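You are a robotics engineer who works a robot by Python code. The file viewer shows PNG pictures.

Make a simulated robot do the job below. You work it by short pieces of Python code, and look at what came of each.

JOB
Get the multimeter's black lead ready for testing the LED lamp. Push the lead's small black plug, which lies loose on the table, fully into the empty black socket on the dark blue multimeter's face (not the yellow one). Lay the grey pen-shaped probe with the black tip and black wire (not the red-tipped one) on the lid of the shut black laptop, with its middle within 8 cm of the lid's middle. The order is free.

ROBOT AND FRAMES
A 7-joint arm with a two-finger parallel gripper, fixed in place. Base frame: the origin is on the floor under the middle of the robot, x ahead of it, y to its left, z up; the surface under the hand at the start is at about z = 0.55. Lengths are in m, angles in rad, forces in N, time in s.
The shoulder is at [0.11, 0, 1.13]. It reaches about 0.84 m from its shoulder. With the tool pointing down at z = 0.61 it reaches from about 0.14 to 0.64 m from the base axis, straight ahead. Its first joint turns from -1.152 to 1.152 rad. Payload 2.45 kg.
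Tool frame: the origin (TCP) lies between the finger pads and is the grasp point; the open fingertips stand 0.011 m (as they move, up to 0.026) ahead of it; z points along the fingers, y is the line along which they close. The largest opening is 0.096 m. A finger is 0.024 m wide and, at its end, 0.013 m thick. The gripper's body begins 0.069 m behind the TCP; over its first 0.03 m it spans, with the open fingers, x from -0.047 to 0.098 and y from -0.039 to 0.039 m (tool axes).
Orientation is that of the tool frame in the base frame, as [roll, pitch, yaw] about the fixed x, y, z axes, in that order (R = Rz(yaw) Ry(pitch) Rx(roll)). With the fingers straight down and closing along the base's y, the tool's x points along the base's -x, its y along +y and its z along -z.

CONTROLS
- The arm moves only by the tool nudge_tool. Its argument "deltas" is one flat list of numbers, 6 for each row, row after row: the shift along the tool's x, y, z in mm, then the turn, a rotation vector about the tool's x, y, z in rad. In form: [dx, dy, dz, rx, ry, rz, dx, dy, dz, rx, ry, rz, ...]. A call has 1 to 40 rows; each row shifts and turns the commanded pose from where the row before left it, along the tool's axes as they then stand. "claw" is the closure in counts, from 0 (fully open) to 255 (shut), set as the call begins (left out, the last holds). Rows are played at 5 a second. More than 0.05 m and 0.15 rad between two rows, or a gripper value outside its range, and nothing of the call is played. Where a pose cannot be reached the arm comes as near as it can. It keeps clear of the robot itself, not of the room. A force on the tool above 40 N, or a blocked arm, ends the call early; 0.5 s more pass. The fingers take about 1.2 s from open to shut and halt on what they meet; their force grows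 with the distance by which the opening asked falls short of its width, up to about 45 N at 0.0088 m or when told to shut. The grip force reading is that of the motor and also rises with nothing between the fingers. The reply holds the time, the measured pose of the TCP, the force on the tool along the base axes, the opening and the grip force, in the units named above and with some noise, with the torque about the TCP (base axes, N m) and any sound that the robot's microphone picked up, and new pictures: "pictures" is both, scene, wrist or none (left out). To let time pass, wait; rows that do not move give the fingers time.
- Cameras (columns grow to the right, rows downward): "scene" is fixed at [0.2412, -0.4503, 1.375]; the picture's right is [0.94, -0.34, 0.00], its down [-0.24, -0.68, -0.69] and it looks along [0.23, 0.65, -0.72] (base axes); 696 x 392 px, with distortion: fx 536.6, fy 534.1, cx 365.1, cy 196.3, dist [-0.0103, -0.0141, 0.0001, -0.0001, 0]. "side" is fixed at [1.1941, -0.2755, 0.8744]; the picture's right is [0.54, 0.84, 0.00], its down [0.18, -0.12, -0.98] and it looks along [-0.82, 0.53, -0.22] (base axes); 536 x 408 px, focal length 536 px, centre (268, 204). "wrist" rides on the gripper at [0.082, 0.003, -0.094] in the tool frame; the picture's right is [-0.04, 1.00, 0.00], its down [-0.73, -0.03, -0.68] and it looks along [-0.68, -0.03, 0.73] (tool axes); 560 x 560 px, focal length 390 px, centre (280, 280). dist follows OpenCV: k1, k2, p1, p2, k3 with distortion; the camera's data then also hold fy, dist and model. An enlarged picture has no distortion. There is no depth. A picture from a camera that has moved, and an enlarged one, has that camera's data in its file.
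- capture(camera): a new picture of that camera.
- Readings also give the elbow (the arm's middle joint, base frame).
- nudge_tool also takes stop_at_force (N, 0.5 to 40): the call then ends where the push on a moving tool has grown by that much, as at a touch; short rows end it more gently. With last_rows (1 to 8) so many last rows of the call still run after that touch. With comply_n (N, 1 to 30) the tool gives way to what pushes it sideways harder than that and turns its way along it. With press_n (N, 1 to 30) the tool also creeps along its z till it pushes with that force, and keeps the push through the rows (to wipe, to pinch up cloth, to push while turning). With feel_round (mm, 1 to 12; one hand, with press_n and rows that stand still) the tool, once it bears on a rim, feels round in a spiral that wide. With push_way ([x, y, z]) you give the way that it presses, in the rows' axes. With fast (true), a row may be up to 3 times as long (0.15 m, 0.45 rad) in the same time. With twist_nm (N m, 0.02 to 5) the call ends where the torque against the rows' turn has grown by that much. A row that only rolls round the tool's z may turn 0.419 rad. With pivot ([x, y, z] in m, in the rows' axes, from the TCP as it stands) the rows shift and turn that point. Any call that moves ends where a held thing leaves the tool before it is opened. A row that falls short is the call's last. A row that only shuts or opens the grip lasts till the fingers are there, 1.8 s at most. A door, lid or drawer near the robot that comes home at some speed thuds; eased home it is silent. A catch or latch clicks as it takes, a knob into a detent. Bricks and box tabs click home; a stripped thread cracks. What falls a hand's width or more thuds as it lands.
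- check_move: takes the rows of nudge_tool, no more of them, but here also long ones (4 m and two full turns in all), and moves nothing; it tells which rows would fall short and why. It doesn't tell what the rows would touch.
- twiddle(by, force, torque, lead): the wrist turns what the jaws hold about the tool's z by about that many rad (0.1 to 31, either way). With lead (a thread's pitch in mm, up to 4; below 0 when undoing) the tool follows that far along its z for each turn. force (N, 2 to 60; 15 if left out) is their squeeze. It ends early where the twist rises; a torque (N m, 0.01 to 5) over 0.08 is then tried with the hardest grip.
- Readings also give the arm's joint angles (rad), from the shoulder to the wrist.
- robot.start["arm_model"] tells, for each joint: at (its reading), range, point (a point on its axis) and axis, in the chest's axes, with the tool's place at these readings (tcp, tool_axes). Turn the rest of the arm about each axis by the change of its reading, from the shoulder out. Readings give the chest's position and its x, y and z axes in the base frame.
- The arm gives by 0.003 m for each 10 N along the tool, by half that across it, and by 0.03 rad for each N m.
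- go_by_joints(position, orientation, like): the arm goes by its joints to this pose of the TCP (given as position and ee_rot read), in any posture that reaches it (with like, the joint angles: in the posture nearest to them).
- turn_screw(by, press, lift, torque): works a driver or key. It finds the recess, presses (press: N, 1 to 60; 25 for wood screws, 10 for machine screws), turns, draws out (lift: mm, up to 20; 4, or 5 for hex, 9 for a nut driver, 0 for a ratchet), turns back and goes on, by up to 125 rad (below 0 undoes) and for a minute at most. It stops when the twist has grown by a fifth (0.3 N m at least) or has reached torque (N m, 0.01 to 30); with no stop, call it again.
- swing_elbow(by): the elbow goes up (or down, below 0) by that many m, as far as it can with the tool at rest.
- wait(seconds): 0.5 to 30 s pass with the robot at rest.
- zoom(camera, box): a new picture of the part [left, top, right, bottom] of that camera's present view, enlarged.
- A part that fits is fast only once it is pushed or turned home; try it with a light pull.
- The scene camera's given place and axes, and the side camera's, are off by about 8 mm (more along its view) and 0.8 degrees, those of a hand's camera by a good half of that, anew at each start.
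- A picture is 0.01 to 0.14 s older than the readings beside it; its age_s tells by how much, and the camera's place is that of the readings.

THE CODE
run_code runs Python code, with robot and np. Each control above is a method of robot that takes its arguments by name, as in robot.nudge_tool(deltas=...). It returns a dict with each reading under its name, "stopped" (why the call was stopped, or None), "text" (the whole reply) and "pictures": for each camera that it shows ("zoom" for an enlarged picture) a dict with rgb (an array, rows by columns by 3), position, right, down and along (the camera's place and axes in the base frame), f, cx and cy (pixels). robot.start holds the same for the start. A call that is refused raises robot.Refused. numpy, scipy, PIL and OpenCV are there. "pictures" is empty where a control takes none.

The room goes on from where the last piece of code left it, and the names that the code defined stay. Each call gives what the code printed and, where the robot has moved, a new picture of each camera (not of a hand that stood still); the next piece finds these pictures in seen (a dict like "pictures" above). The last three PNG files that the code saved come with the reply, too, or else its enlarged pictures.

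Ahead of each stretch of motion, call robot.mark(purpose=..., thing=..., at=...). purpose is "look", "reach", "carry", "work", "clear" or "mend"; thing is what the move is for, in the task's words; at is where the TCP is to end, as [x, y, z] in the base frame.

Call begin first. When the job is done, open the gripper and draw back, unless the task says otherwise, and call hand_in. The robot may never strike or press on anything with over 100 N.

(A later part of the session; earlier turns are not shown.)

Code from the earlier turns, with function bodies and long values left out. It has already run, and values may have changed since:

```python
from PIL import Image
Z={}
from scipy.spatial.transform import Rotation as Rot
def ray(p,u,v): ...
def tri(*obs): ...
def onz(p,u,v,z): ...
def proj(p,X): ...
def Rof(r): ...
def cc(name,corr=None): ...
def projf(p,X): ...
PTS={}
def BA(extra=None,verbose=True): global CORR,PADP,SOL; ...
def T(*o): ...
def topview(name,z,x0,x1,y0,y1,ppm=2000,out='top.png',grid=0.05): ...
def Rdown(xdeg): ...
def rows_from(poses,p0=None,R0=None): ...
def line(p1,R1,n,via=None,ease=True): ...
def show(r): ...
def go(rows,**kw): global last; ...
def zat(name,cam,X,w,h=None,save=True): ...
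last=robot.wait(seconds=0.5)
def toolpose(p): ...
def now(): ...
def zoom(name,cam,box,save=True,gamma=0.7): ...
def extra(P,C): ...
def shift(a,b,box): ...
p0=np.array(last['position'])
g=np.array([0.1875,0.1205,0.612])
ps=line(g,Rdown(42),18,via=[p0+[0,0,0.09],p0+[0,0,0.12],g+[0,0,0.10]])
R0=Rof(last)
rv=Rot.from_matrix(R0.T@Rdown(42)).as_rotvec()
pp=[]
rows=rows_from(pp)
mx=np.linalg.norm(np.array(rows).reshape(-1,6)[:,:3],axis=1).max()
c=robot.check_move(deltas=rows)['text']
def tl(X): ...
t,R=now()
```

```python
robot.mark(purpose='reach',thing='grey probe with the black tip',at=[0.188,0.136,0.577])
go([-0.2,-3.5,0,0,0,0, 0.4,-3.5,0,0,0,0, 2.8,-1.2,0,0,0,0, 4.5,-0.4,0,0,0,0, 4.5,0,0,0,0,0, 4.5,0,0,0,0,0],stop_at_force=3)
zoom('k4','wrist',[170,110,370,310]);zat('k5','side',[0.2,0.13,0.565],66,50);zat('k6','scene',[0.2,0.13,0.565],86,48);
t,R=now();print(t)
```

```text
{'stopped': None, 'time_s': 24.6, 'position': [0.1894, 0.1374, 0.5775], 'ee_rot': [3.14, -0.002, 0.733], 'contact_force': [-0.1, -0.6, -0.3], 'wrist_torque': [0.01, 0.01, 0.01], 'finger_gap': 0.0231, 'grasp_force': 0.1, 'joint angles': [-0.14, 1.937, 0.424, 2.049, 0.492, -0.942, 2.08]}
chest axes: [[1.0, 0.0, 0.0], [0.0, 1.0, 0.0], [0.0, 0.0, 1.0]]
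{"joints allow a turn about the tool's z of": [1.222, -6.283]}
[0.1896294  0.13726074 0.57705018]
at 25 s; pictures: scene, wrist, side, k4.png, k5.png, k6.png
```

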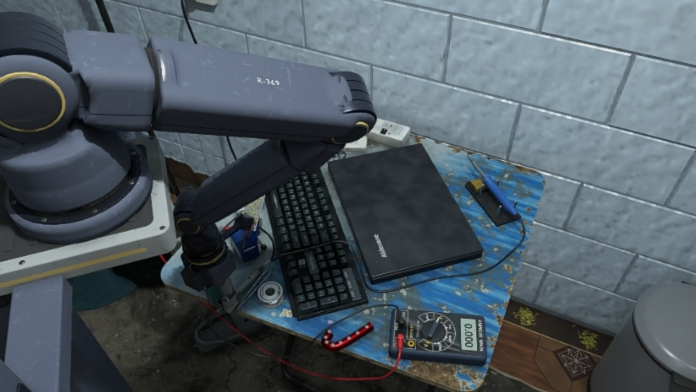

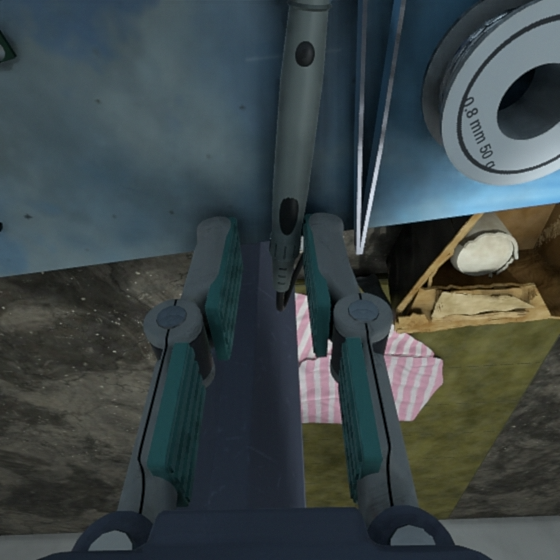

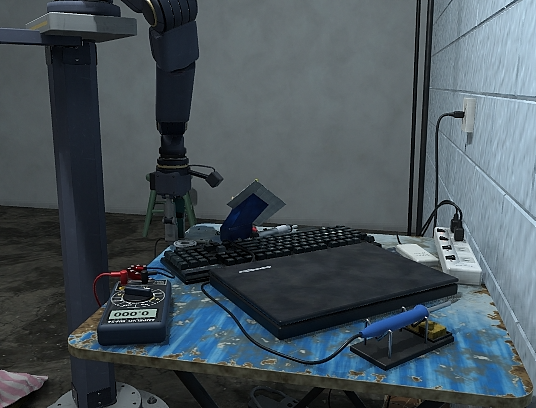

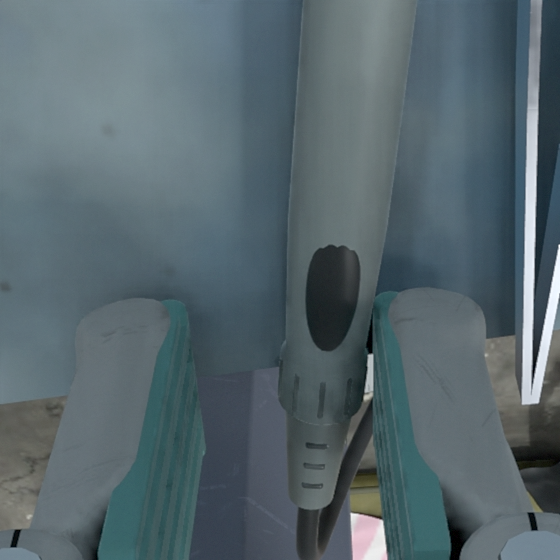

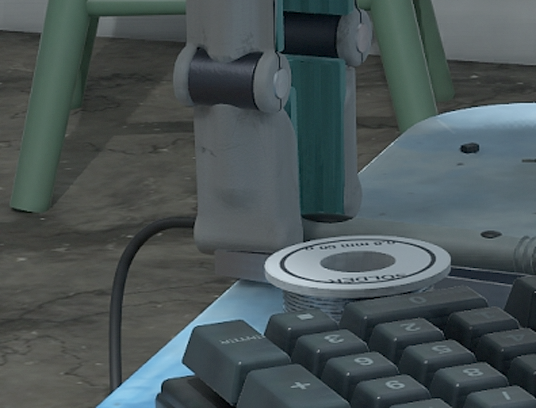

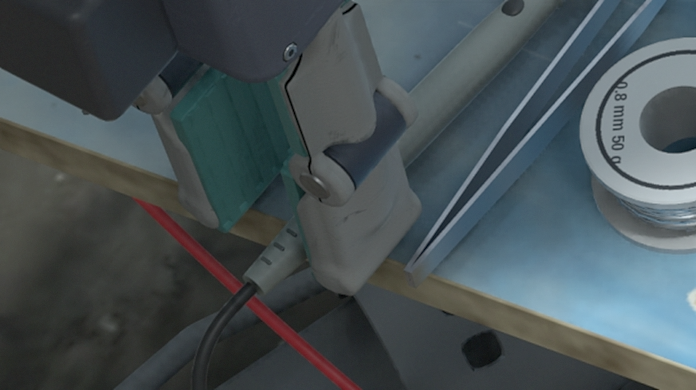

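```python
go([0,0,0,0,0,0.07]+[0]*6*3,claw=255)
zoom('n1','wrist',[170,110,370,310]);zat('n2','side',[0.24,0.17,0.575],120,90);zat('n3','scene',[0.24,0.17,0.565],120,68);
from scipy.interpolate import CubicSpline
def spline(way,n):
    W=np.array(way,float);d=np.r_[0,np.cumsum(np.linalg.norm(np.diff(W[:,:3],axis=0),axis=1))]
    cs=CubicSpline(d,W,bc_type='natural');s=np.arange(1,n+1)/n;s=s*s*(3-2*s)
    return [(w[:3],Rdown(w[3])) for w in cs(s*d[-1])]
p0=np.array(last['position']);a0=np.degrees(last['ee_rot'][2])
way=[[*p0,a0],[p0[0],p0[1]-0.002,0.605,a0],[0.2,0.112,0.66,a0],[0.27,0.08,0.745,a0+2],[0.37,0.085,0.80,46],[0.48,0.155,0.775,54],[0.535,0.2,0.69,58],[0.544,0.205,0.628,58]]
ps=spline(way,32);rows=rows_from(ps)
for q,S in ps:
    tip=q+S@[0.118,0,0.02];print(q.round(3),tip.round(3),round(np.linalg.norm(tip-[0.2728,0.2137,0.636]),3))
print(robot.check_move(deltas=rows+[0,0,25,0,0,0])['text'])
```

```text
{'stopped': None, 'time_s': 25.5, 'position': [0.1893, 0.1375, 0.5776], 'ee_rot': [-3.141, -0.004, 0.664], 'contact_force': [-0.1, -0.2, -0.7], 'wrist_torque': [0.0, 0.02, 0.02], 'finger_gap': 0.0106, 'grasp_force': 23.3, 'joint angles': [-0.11, 1.95, 0.433, 2.051, 0.496, -0.956, 2.115]}
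chest axes: [[1.0, 0.0, 0.0], [0.0, 1.0, 0.0], [0.0, 0.0, 1.0]]
{'mean force': [0.09, 0.38, 0.09], "joints allow a turn about the tool's z of": [1.047, -6.283]}
[0.189 0.137 0.579] [0.282 0.21  0.559] 0.077
[0.189 0.137 0.585] [0.282 0.21  0.565] 0.072
[0.189 0.137 0.593] [0.282 0.21  0.573] 0.064
[0.189 0.136 0.604] [0.282 0.208 0.584] 0.053
[0.19  0.132 0.618] [0.283 0.205 0.598] 0.04
[0.192 0.126 0.633] [0.285 0.199 0.613] 0.03
[0.196 0.117 0.65 ] [0.289 0.19  0.63 ] 0.03
[0.203 0.108 0.668] [0.296 0.181 0.648] 0.042
[0.214 0.1   0.686] [0.306 0.173 0.666] 0.061
[0.228 0.092 0.704] [0.32  0.166 0.684] 0.083
[0.245 0.086 0.723] [0.337 0.16  0.703] 0.107
[0.266 0.081 0.741] [0.356 0.156 0.721] 0.132
[0.288 0.077 0.759] [0.377 0.155 0.739] 0.158
[0.313 0.076 0.776] [0.4   0.155 0.756] 0.184
[0.339 0.078 0.789] [0.424 0.16  0.769] 0.208
[0.365 0.083 0.799] [0.448 0.168 0.779] 0.23
[0.391 0.094 0.803] [0.471 0.181 0.783] 0.249
[0.417 0.108 0.802] [0.494 0.198 0.782] 0.265
[0.441 0.124 0.796] [0.515 0.216 0.776] 0.28
[0.463 0.141 0.787] [0.534 0.235 0.767] 0.293
[0.482 0.157 0.773] [0.551 0.253 0.753] 0.305
[0.499 0.171 0.757] [0.566 0.268 0.737] 0.315
[0.513 0.182 0.739] [0.578 0.28  0.719] 0.323
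[0.523 0.191 0.721] [0.587 0.29  0.701] 0.33
[0.531 0.197 0.703] [0.594 0.297 0.683] 0.335
[0.536 0.201 0.685] [0.599 0.301 0.665] 0.339
[0.539 0.203 0.669] [0.602 0.303 0.649] 0.341
[0.541 0.204 0.655] [0.604 0.304 0.635] 0.343
[0.543 0.205 0.644] [0.605 0.305 0.624] 0.345
[0.543 0.205 0.635] [0.606 0.305 0.615] 0.346
[0.544 0.205 0.63 ] [0.606 0.305 0.61 ] 0.347
[0.544 0.205 0.628] [0.607 0.305 0.608] 0.347
every row is in reach
at 26 s; pictures: scene, wrist, side, n1.png, n2.png, n3.png
```

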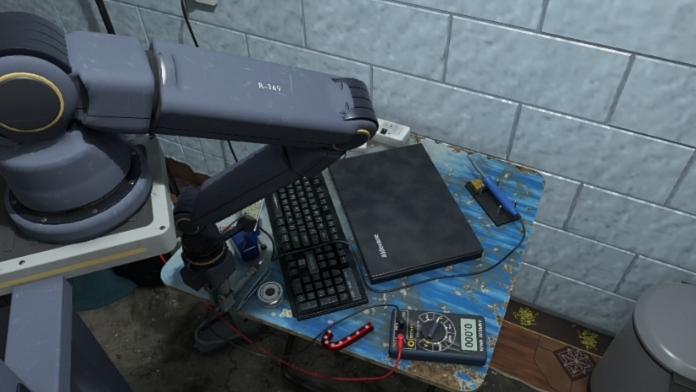

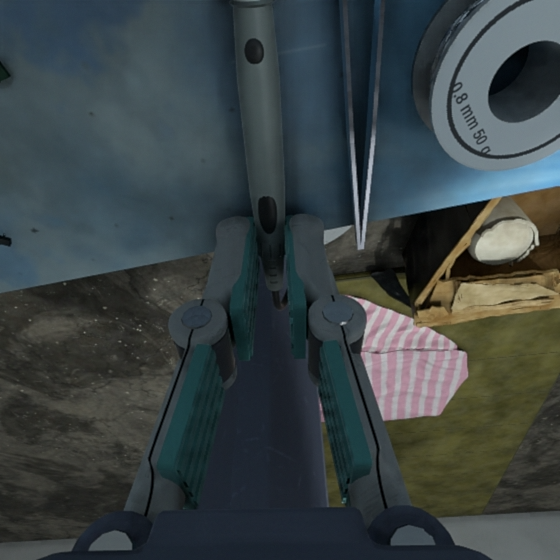

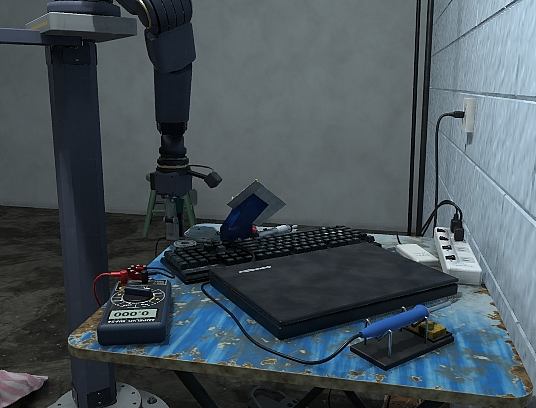

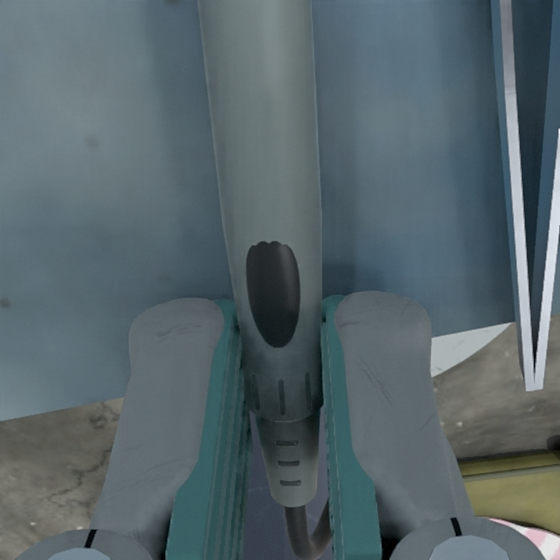

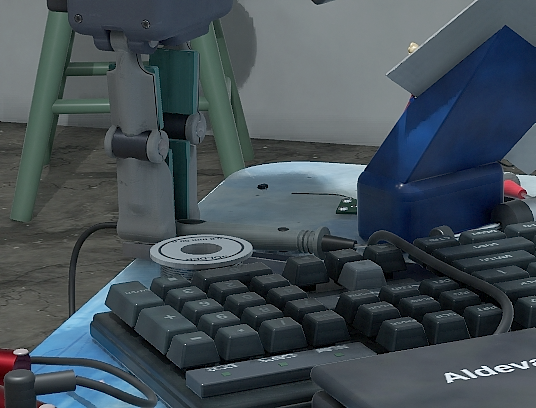

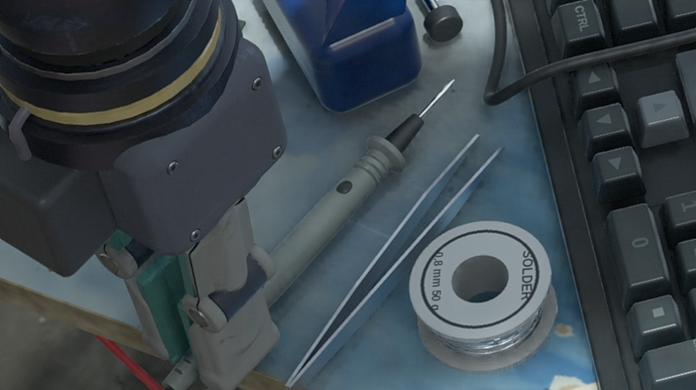

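```python
way=[[*p0,a0],[p0[0],p0[1]-0.006,0.603,a0],[0.2,0.108,0.66,a0],[0.27,0.082,0.748,a0+2],[0.34,0.083,0.80,44]]
ps=spline(way,15);rows=[0]*6+rows_from(ps)
c=robot.check_move(deltas=rows)['text'];print(c);assert 'every row' in c
robot.mark(purpose='carry',thing='grey probe with the black tip to the laptop lid',at=[0.544,0.205,0.605])
go(rows)
zoom('o1','scene',[190,230,500,392]);zoom('o2','side',[60,60,340,330]);
```

```text
every row is in reach
{'stopped': None, 'time_s': 29.1, 'position': [0.3381, 0.0845, 0.801], 'ee_rot': [-3.141, 0.001, 0.768], 'contact_force': [0.0, -0.4, -0.4], 'wrist_torque': [0.01, 0.0, -0.01], 'finger_gap': 0.0106, 'grasp_force': 44.6, 'joint angles': [-0.047, 0.909, 0.305, 2.431, 0.958, -0.295, 1.676]}
chest axes: [[1.0, 0.0, 0.0], [0.0, 1.0, 0.0], [0.0, 0.0, 1.0]]
{"joints allow a turn about the tool's z of": [1.92, -6.283]}
at 29 s; pictures: scene, wrist, side, o1.png, o2.png
```

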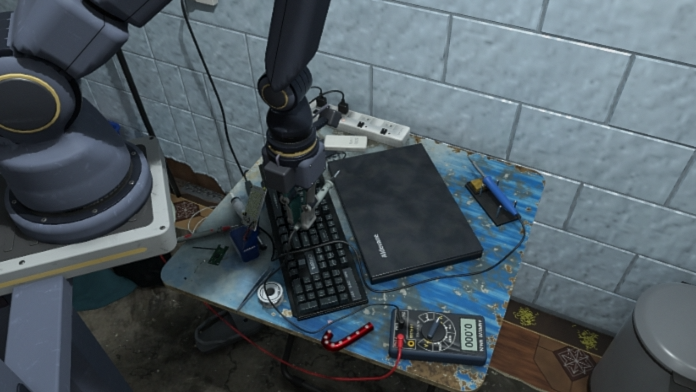

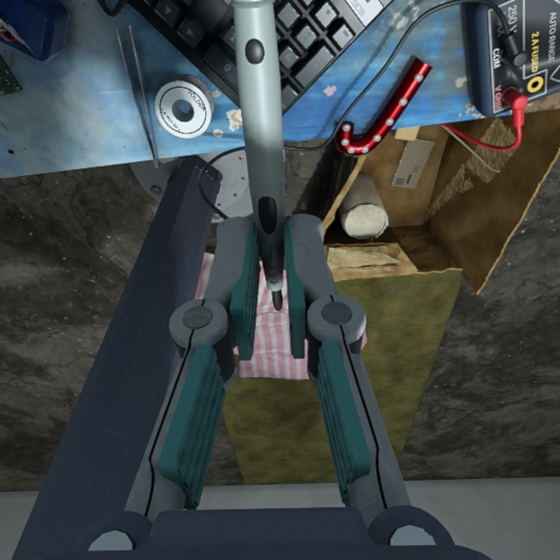

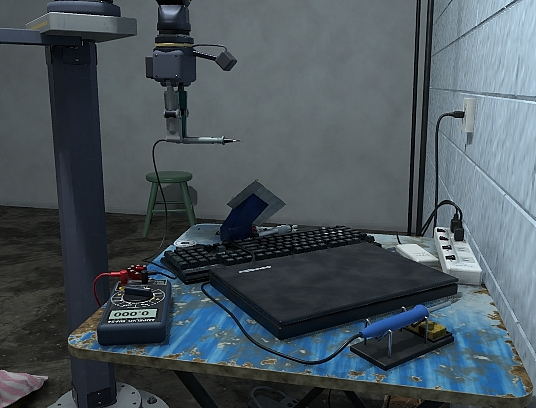

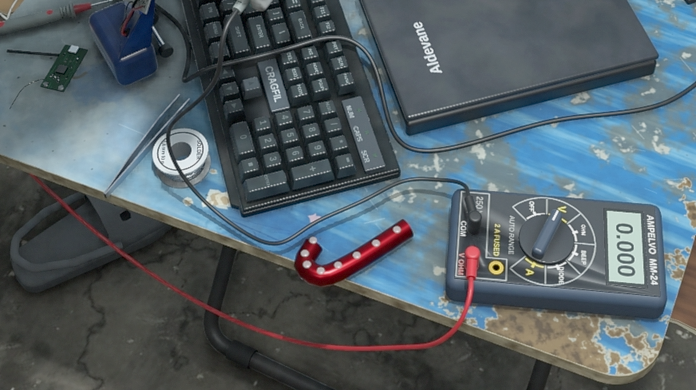

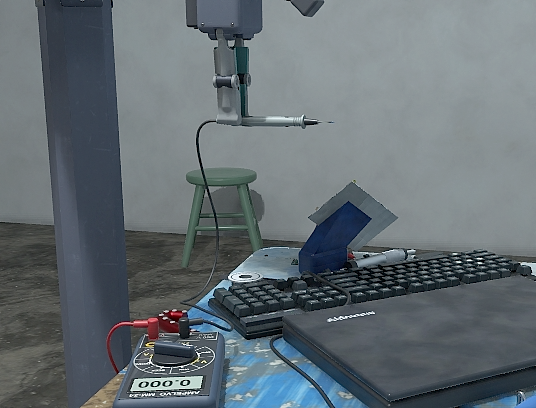

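```python
p0=np.array(last['position']);a0=np.degrees(last['ee_rot'][2])
way=[[*p0,a0],[0.42,0.12,0.82,49],[0.5,0.172,0.78,55],[0.537,0.2,0.695,58],[0.544,0.205,0.622,58]]
rows=rows_from(spline(way,18))
c=robot.check_move(deltas=rows)['text'];print(c);assert 'every row' in c
go(rows)
zoom('o3','scene',[250,160,520,370]);zat('o4','side',[0.57,0.245,0.59],140,105);
t,R=now();print(t)
```

```text
every row is in reach
{'stopped': None, 'time_s': 33.1, 'position': [0.5458, 0.2026, 0.6208], 'ee_rot': [3.136, 0.008, 1.01], 'contact_force': [0.0, 0.5, -0.6], 'wrist_torque': [-0.02, 0.01, 0.01], 'finger_gap': 0.0106, 'grasp_force': 44.8, 'joint angles': [-0.696, 1.67, -0.468, 1.061, 0.897, 0.602, 2.077]}
chest axes: [[1.0, 0.0, 0.0], [0.0, 1.0, 0.0], [0.0, 0.0, 1.0]]
{"joints allow a turn about the tool's z of": [1.047, -6.109]}
[0.54662985 0.20194062 0.61920462]
at 33 s; pictures: scene, wrist, side, o3.png, o4.png
```

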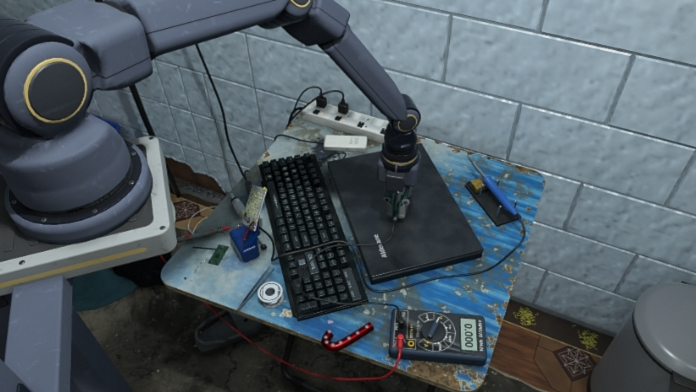

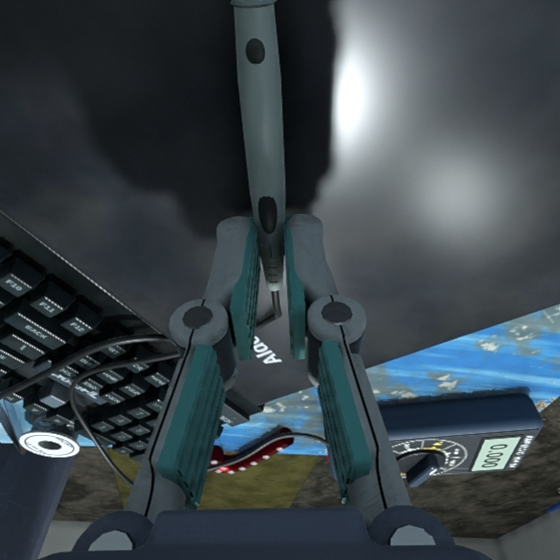

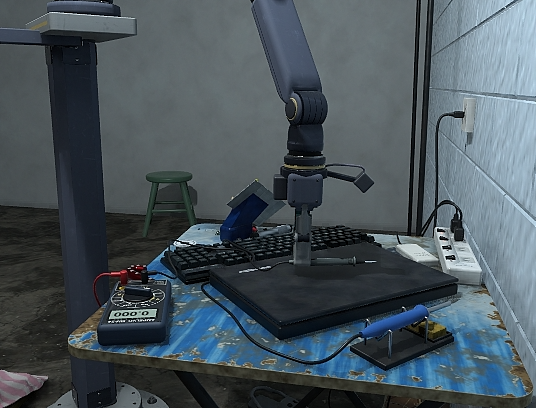

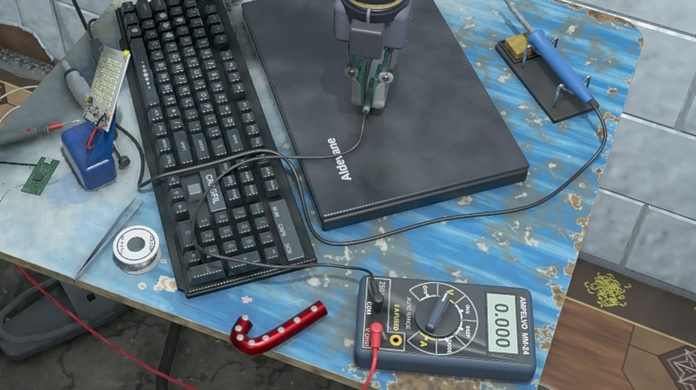

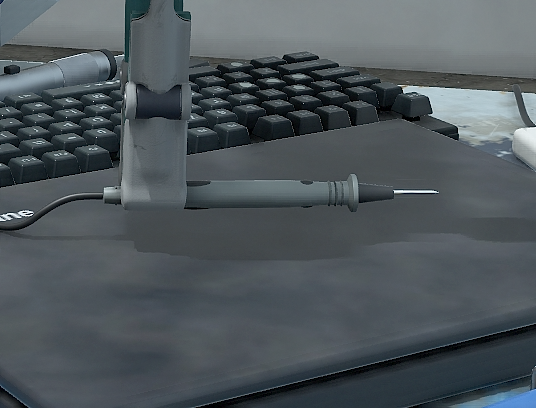

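```python
go([0,0,5,0,0,0, 0,0,4.5,0,0,0, 0,0,3,0,0,0]+[0,0,1.2,0,0,0]*7,stop_at_force=2)
zat('o5','side',[0.57,0.245,0.59],120,90);zoom('o6','wrist',[120,0,420,300]);
t,R=now();print(t)
```

```text
{'stopped': "stopped in row 6: the force on the tool changed by as much as was asked; the commanded pose now lies on the row's line, as far along as the tool got", 'time_s': 34.8, 'position': [0.5459, 0.2013, 0.608], 'ee_rot': [3.139, -0.001, 1.01], 'contact_force': [0.2, -0.7, -0.5], 'wrist_torque': [-0.03, -0.03, 0.04], 'finger_gap': 0.0106, 'grasp_force': 45.0, 'joint angles': [-0.684, 1.71, -0.461, 1.014, 0.899, 0.595, 2.08]}
stopped in row 6: the force on the tool changed by as much as was asked; the commanded pose now lies on the row's line, as far along as the tool got
{"joints allow a turn about the tool's z of": [1.047, -6.109], 'stopped in row 6': "the force on the tool changed by as much as was asked; the commanded pose now lies on the row's line, as far along as the tool got"}
[0.54648115 0.20304632 0.6060457 ]
at 35 s; pictures: scene, wrist, side, o5.png, o6.png
```

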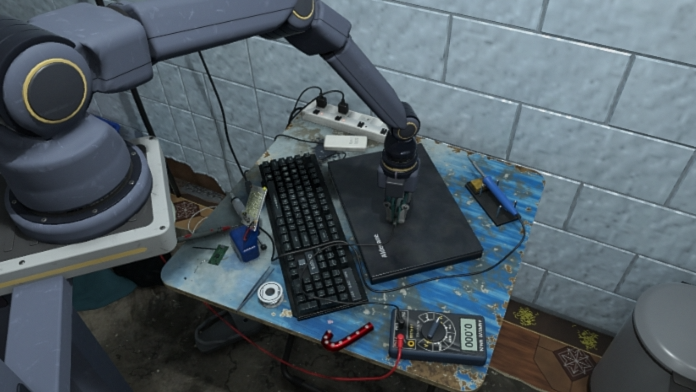

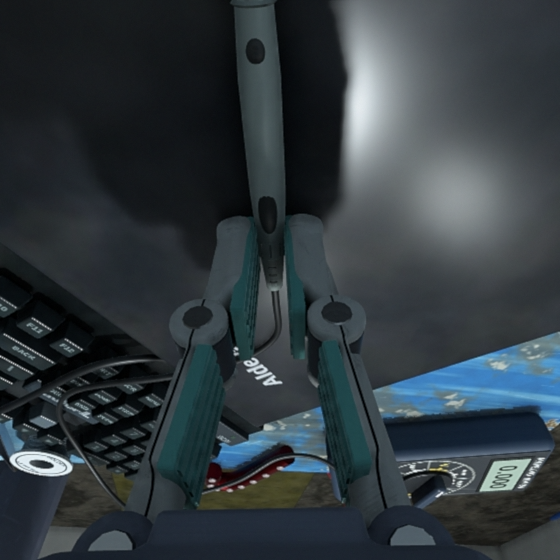

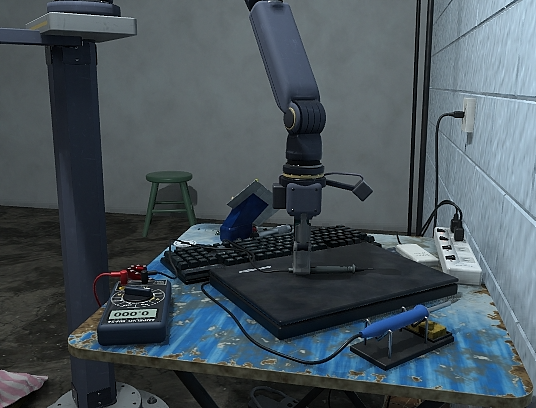

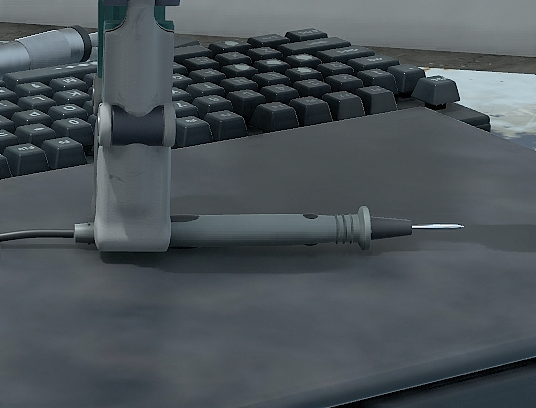

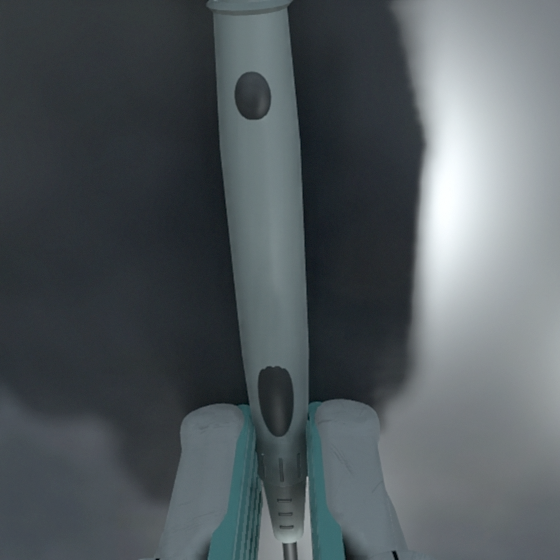

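```python
robot.mark(purpose='clear',thing='grey probe with the black tip',at=[0.50,0.19,0.78])
go([0,0,1.2,0,0,0]+[0]*6*3,claw=180)
assert last['finger_gap']>0.022
zoom('r1','wrist',[120,0,420,300]);
```

```text
{'stopped': None, 'time_s': 35.6, 'position': [0.5454, 0.2015, 0.6063], 'ee_rot': [3.139, -0.001, 1.01], 'contact_force': [0.3, 0.6, 0.2], 'wrist_torque': [-0.01, 0.0, -0.05], 'finger_gap': 0.0283, 'grasp_force': 0.1, 'joint angles': [-0.684, 1.716, -0.463, 1.009, 0.899, 0.595, 2.084]}
chest axes: [[1.0, 0.0, 0.0], [0.0, 1.0, 0.0], [0.0, 0.0, 1.0]]
{'mean force': [0.48, 0.0, 0.42], "joints allow a turn about the tool's z of": [1.047, -6.109]}
at 36 s; pictures: scene, wrist, side, r1.png
```

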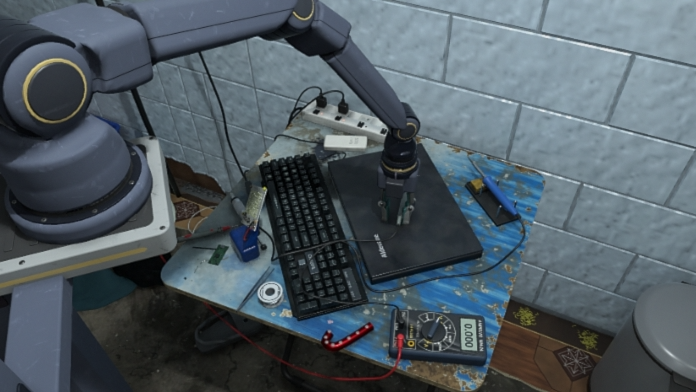

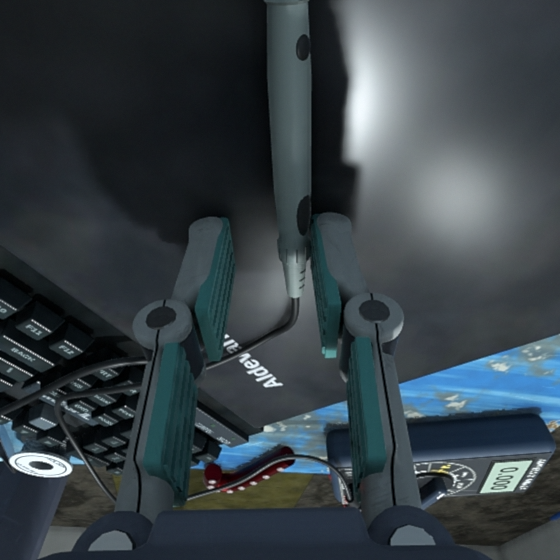

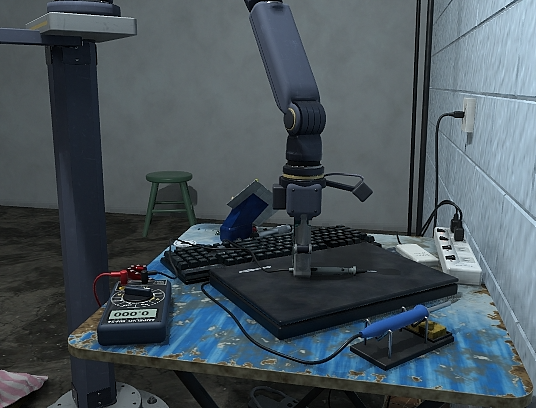

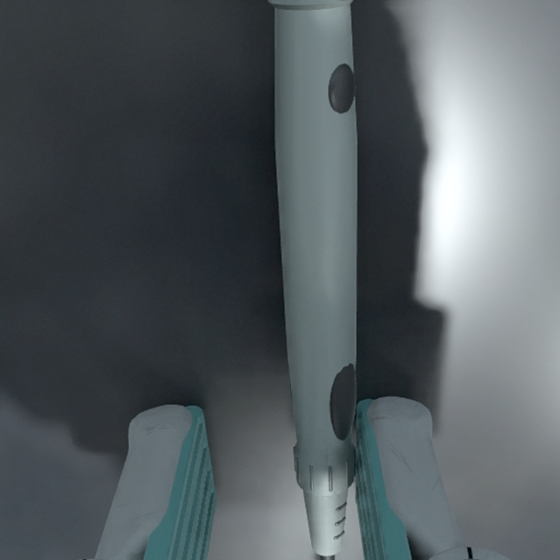

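```python
p0=np.array(last['position'])
rows=[0]*6*2+rows_from(line([0.50,0.19,0.78],None,10,via=[p0+[0,0,0.09]]))
go(rows,claw=0)
zoom('u1','scene',[250,130,520,370]);zat('u2','side',[0.57,0.245,0.59],160,120);zat('u3','side',PTS['COM']+[0,0,0.01],66,50);
```

```text
{'stopped': None, 'time_s': 39.7, 'position': [0.5005, 0.1913, 0.7792], 'ee_rot': [3.137, -0.001, 1.01], 'contact_force': [0.3, 0.2, -0.2], 'wrist_torque': [0.0, -0.02, -0.02], 'finger_gap': 0.0961, 'grasp_force': 0.0, 'joint angles': [-0.787, 1.136, -0.449, 1.684, 0.878, 0.534, 1.918]}
chest axes: [[1.0, 0.0, 0.0], [0.0, 1.0, 0.0], [0.0, 0.0, 1.0]]
{"joints allow a turn about the tool's z of": [1.222, -6.283]}
at 40 s; pictures: scene, wrist, side, u1.png, u2.png, u3.png
```

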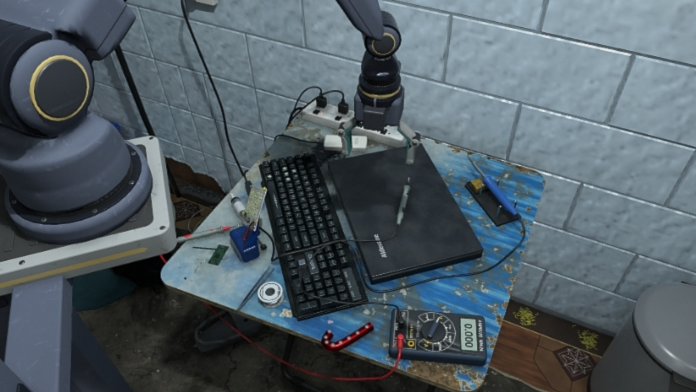

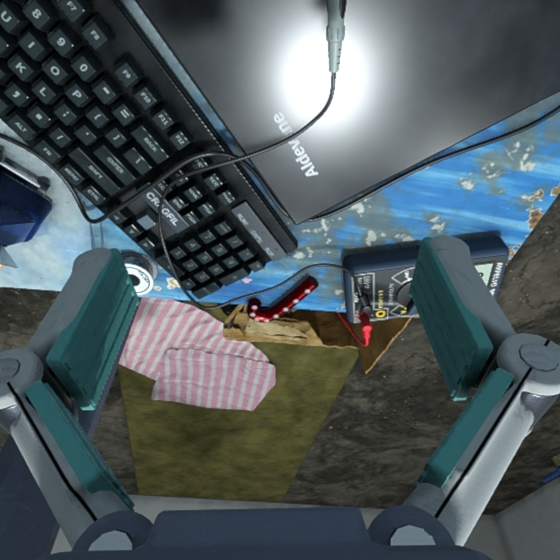

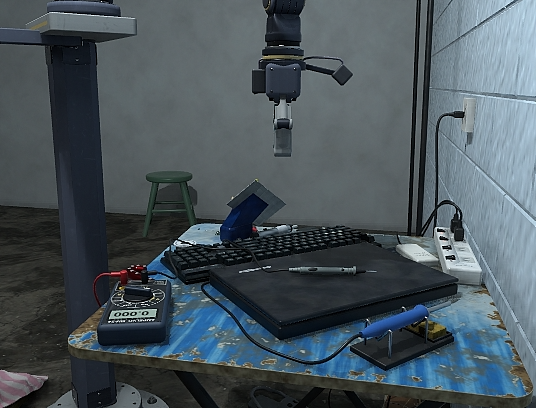

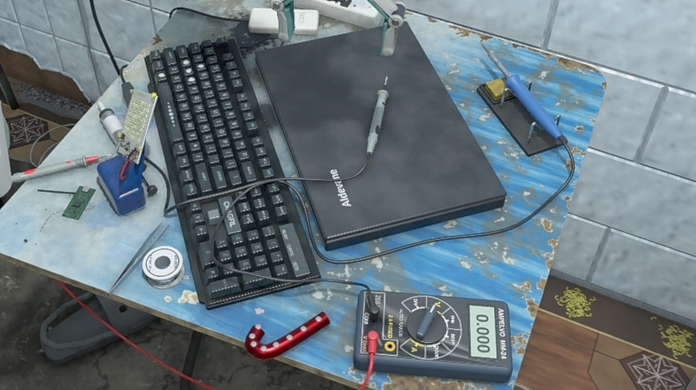

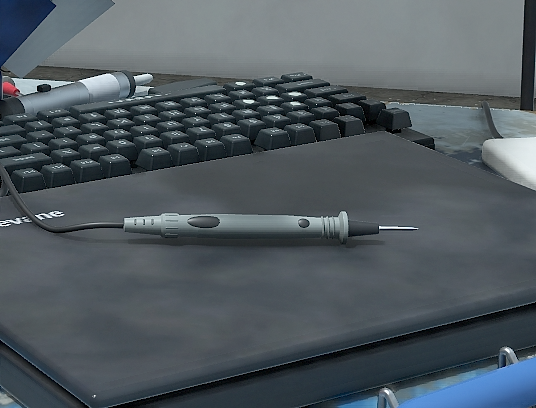

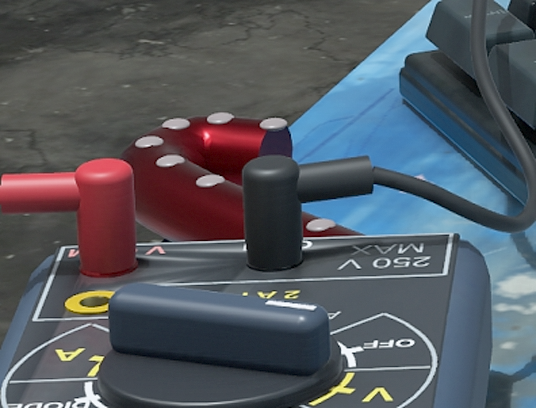

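```python
a=T(('u1',387,76),('u2',418,229));b=T(('u1',370,151),('u2',125,225));print(a,b)
mid=(a[0]+b[0])/2;lid=np.mean([PTS[k] for k in('lapA','lapB','lapC','lapD')],0);print(mid,lid,np.linalg.norm((mid-lid)[:2]))
last=robot.wait(seconds=2)
zat('u4','side',[0.57,0.245,0.59],160,120,save=False);print('probe drift px',shift('u2','u4',(110,195,430,260)))
zoom('u5','scene',[360,270,500,375]);zoom('u6','scene',[150,130,560,392],save=False)
Image.fromarray(np.vstack([Z['s3']['rgb'],Z['u6']['rgb']])).save('cmp.png')
```

```text
(array([0.6146, 0.2985, 0.5821]), [0.0001, 0.0001]) (array([0.5422, 0.1815, 0.5846]), [0.0008, 0.0008])
[0.5784  0.24    0.58335] [0.56959363 0.24444584 0.57364804] 0.009864970976105034
probe drift px [ 0.01 -0.  ]
at 42 s; pictures: scene, wrist, side, u5.png, cmp.png
```

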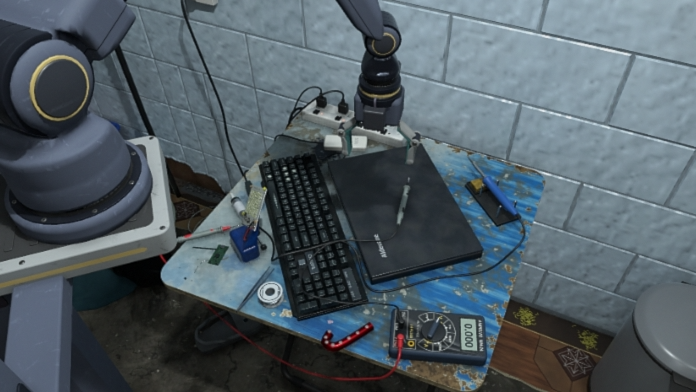

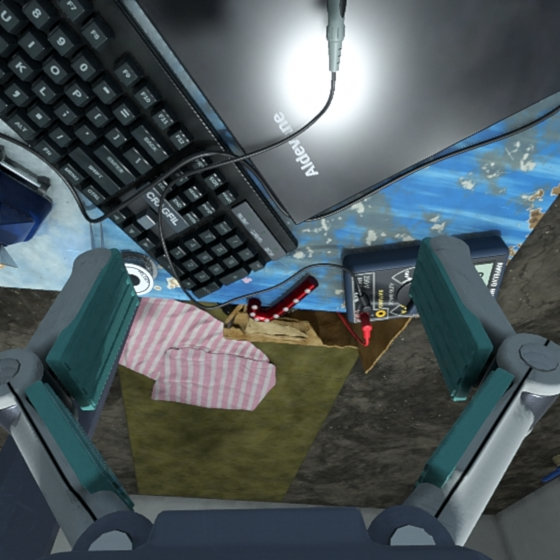

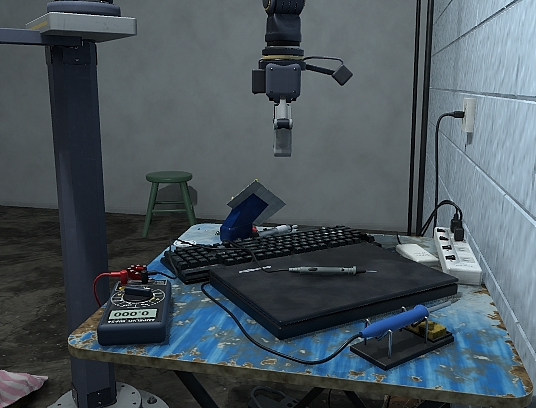

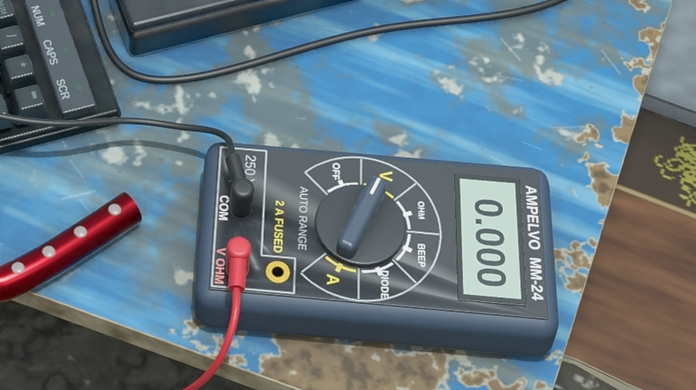

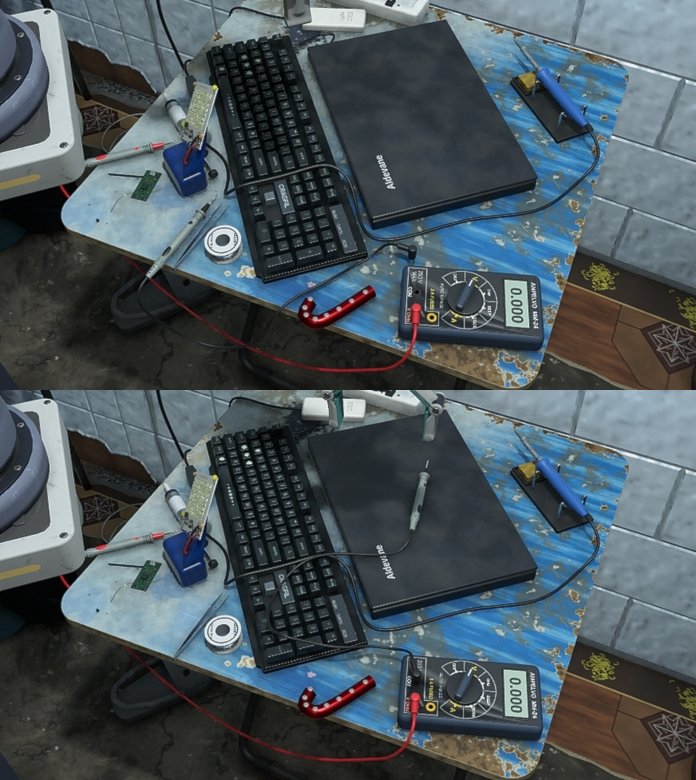

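Request:
hand_in()

```text
Handed in.
```

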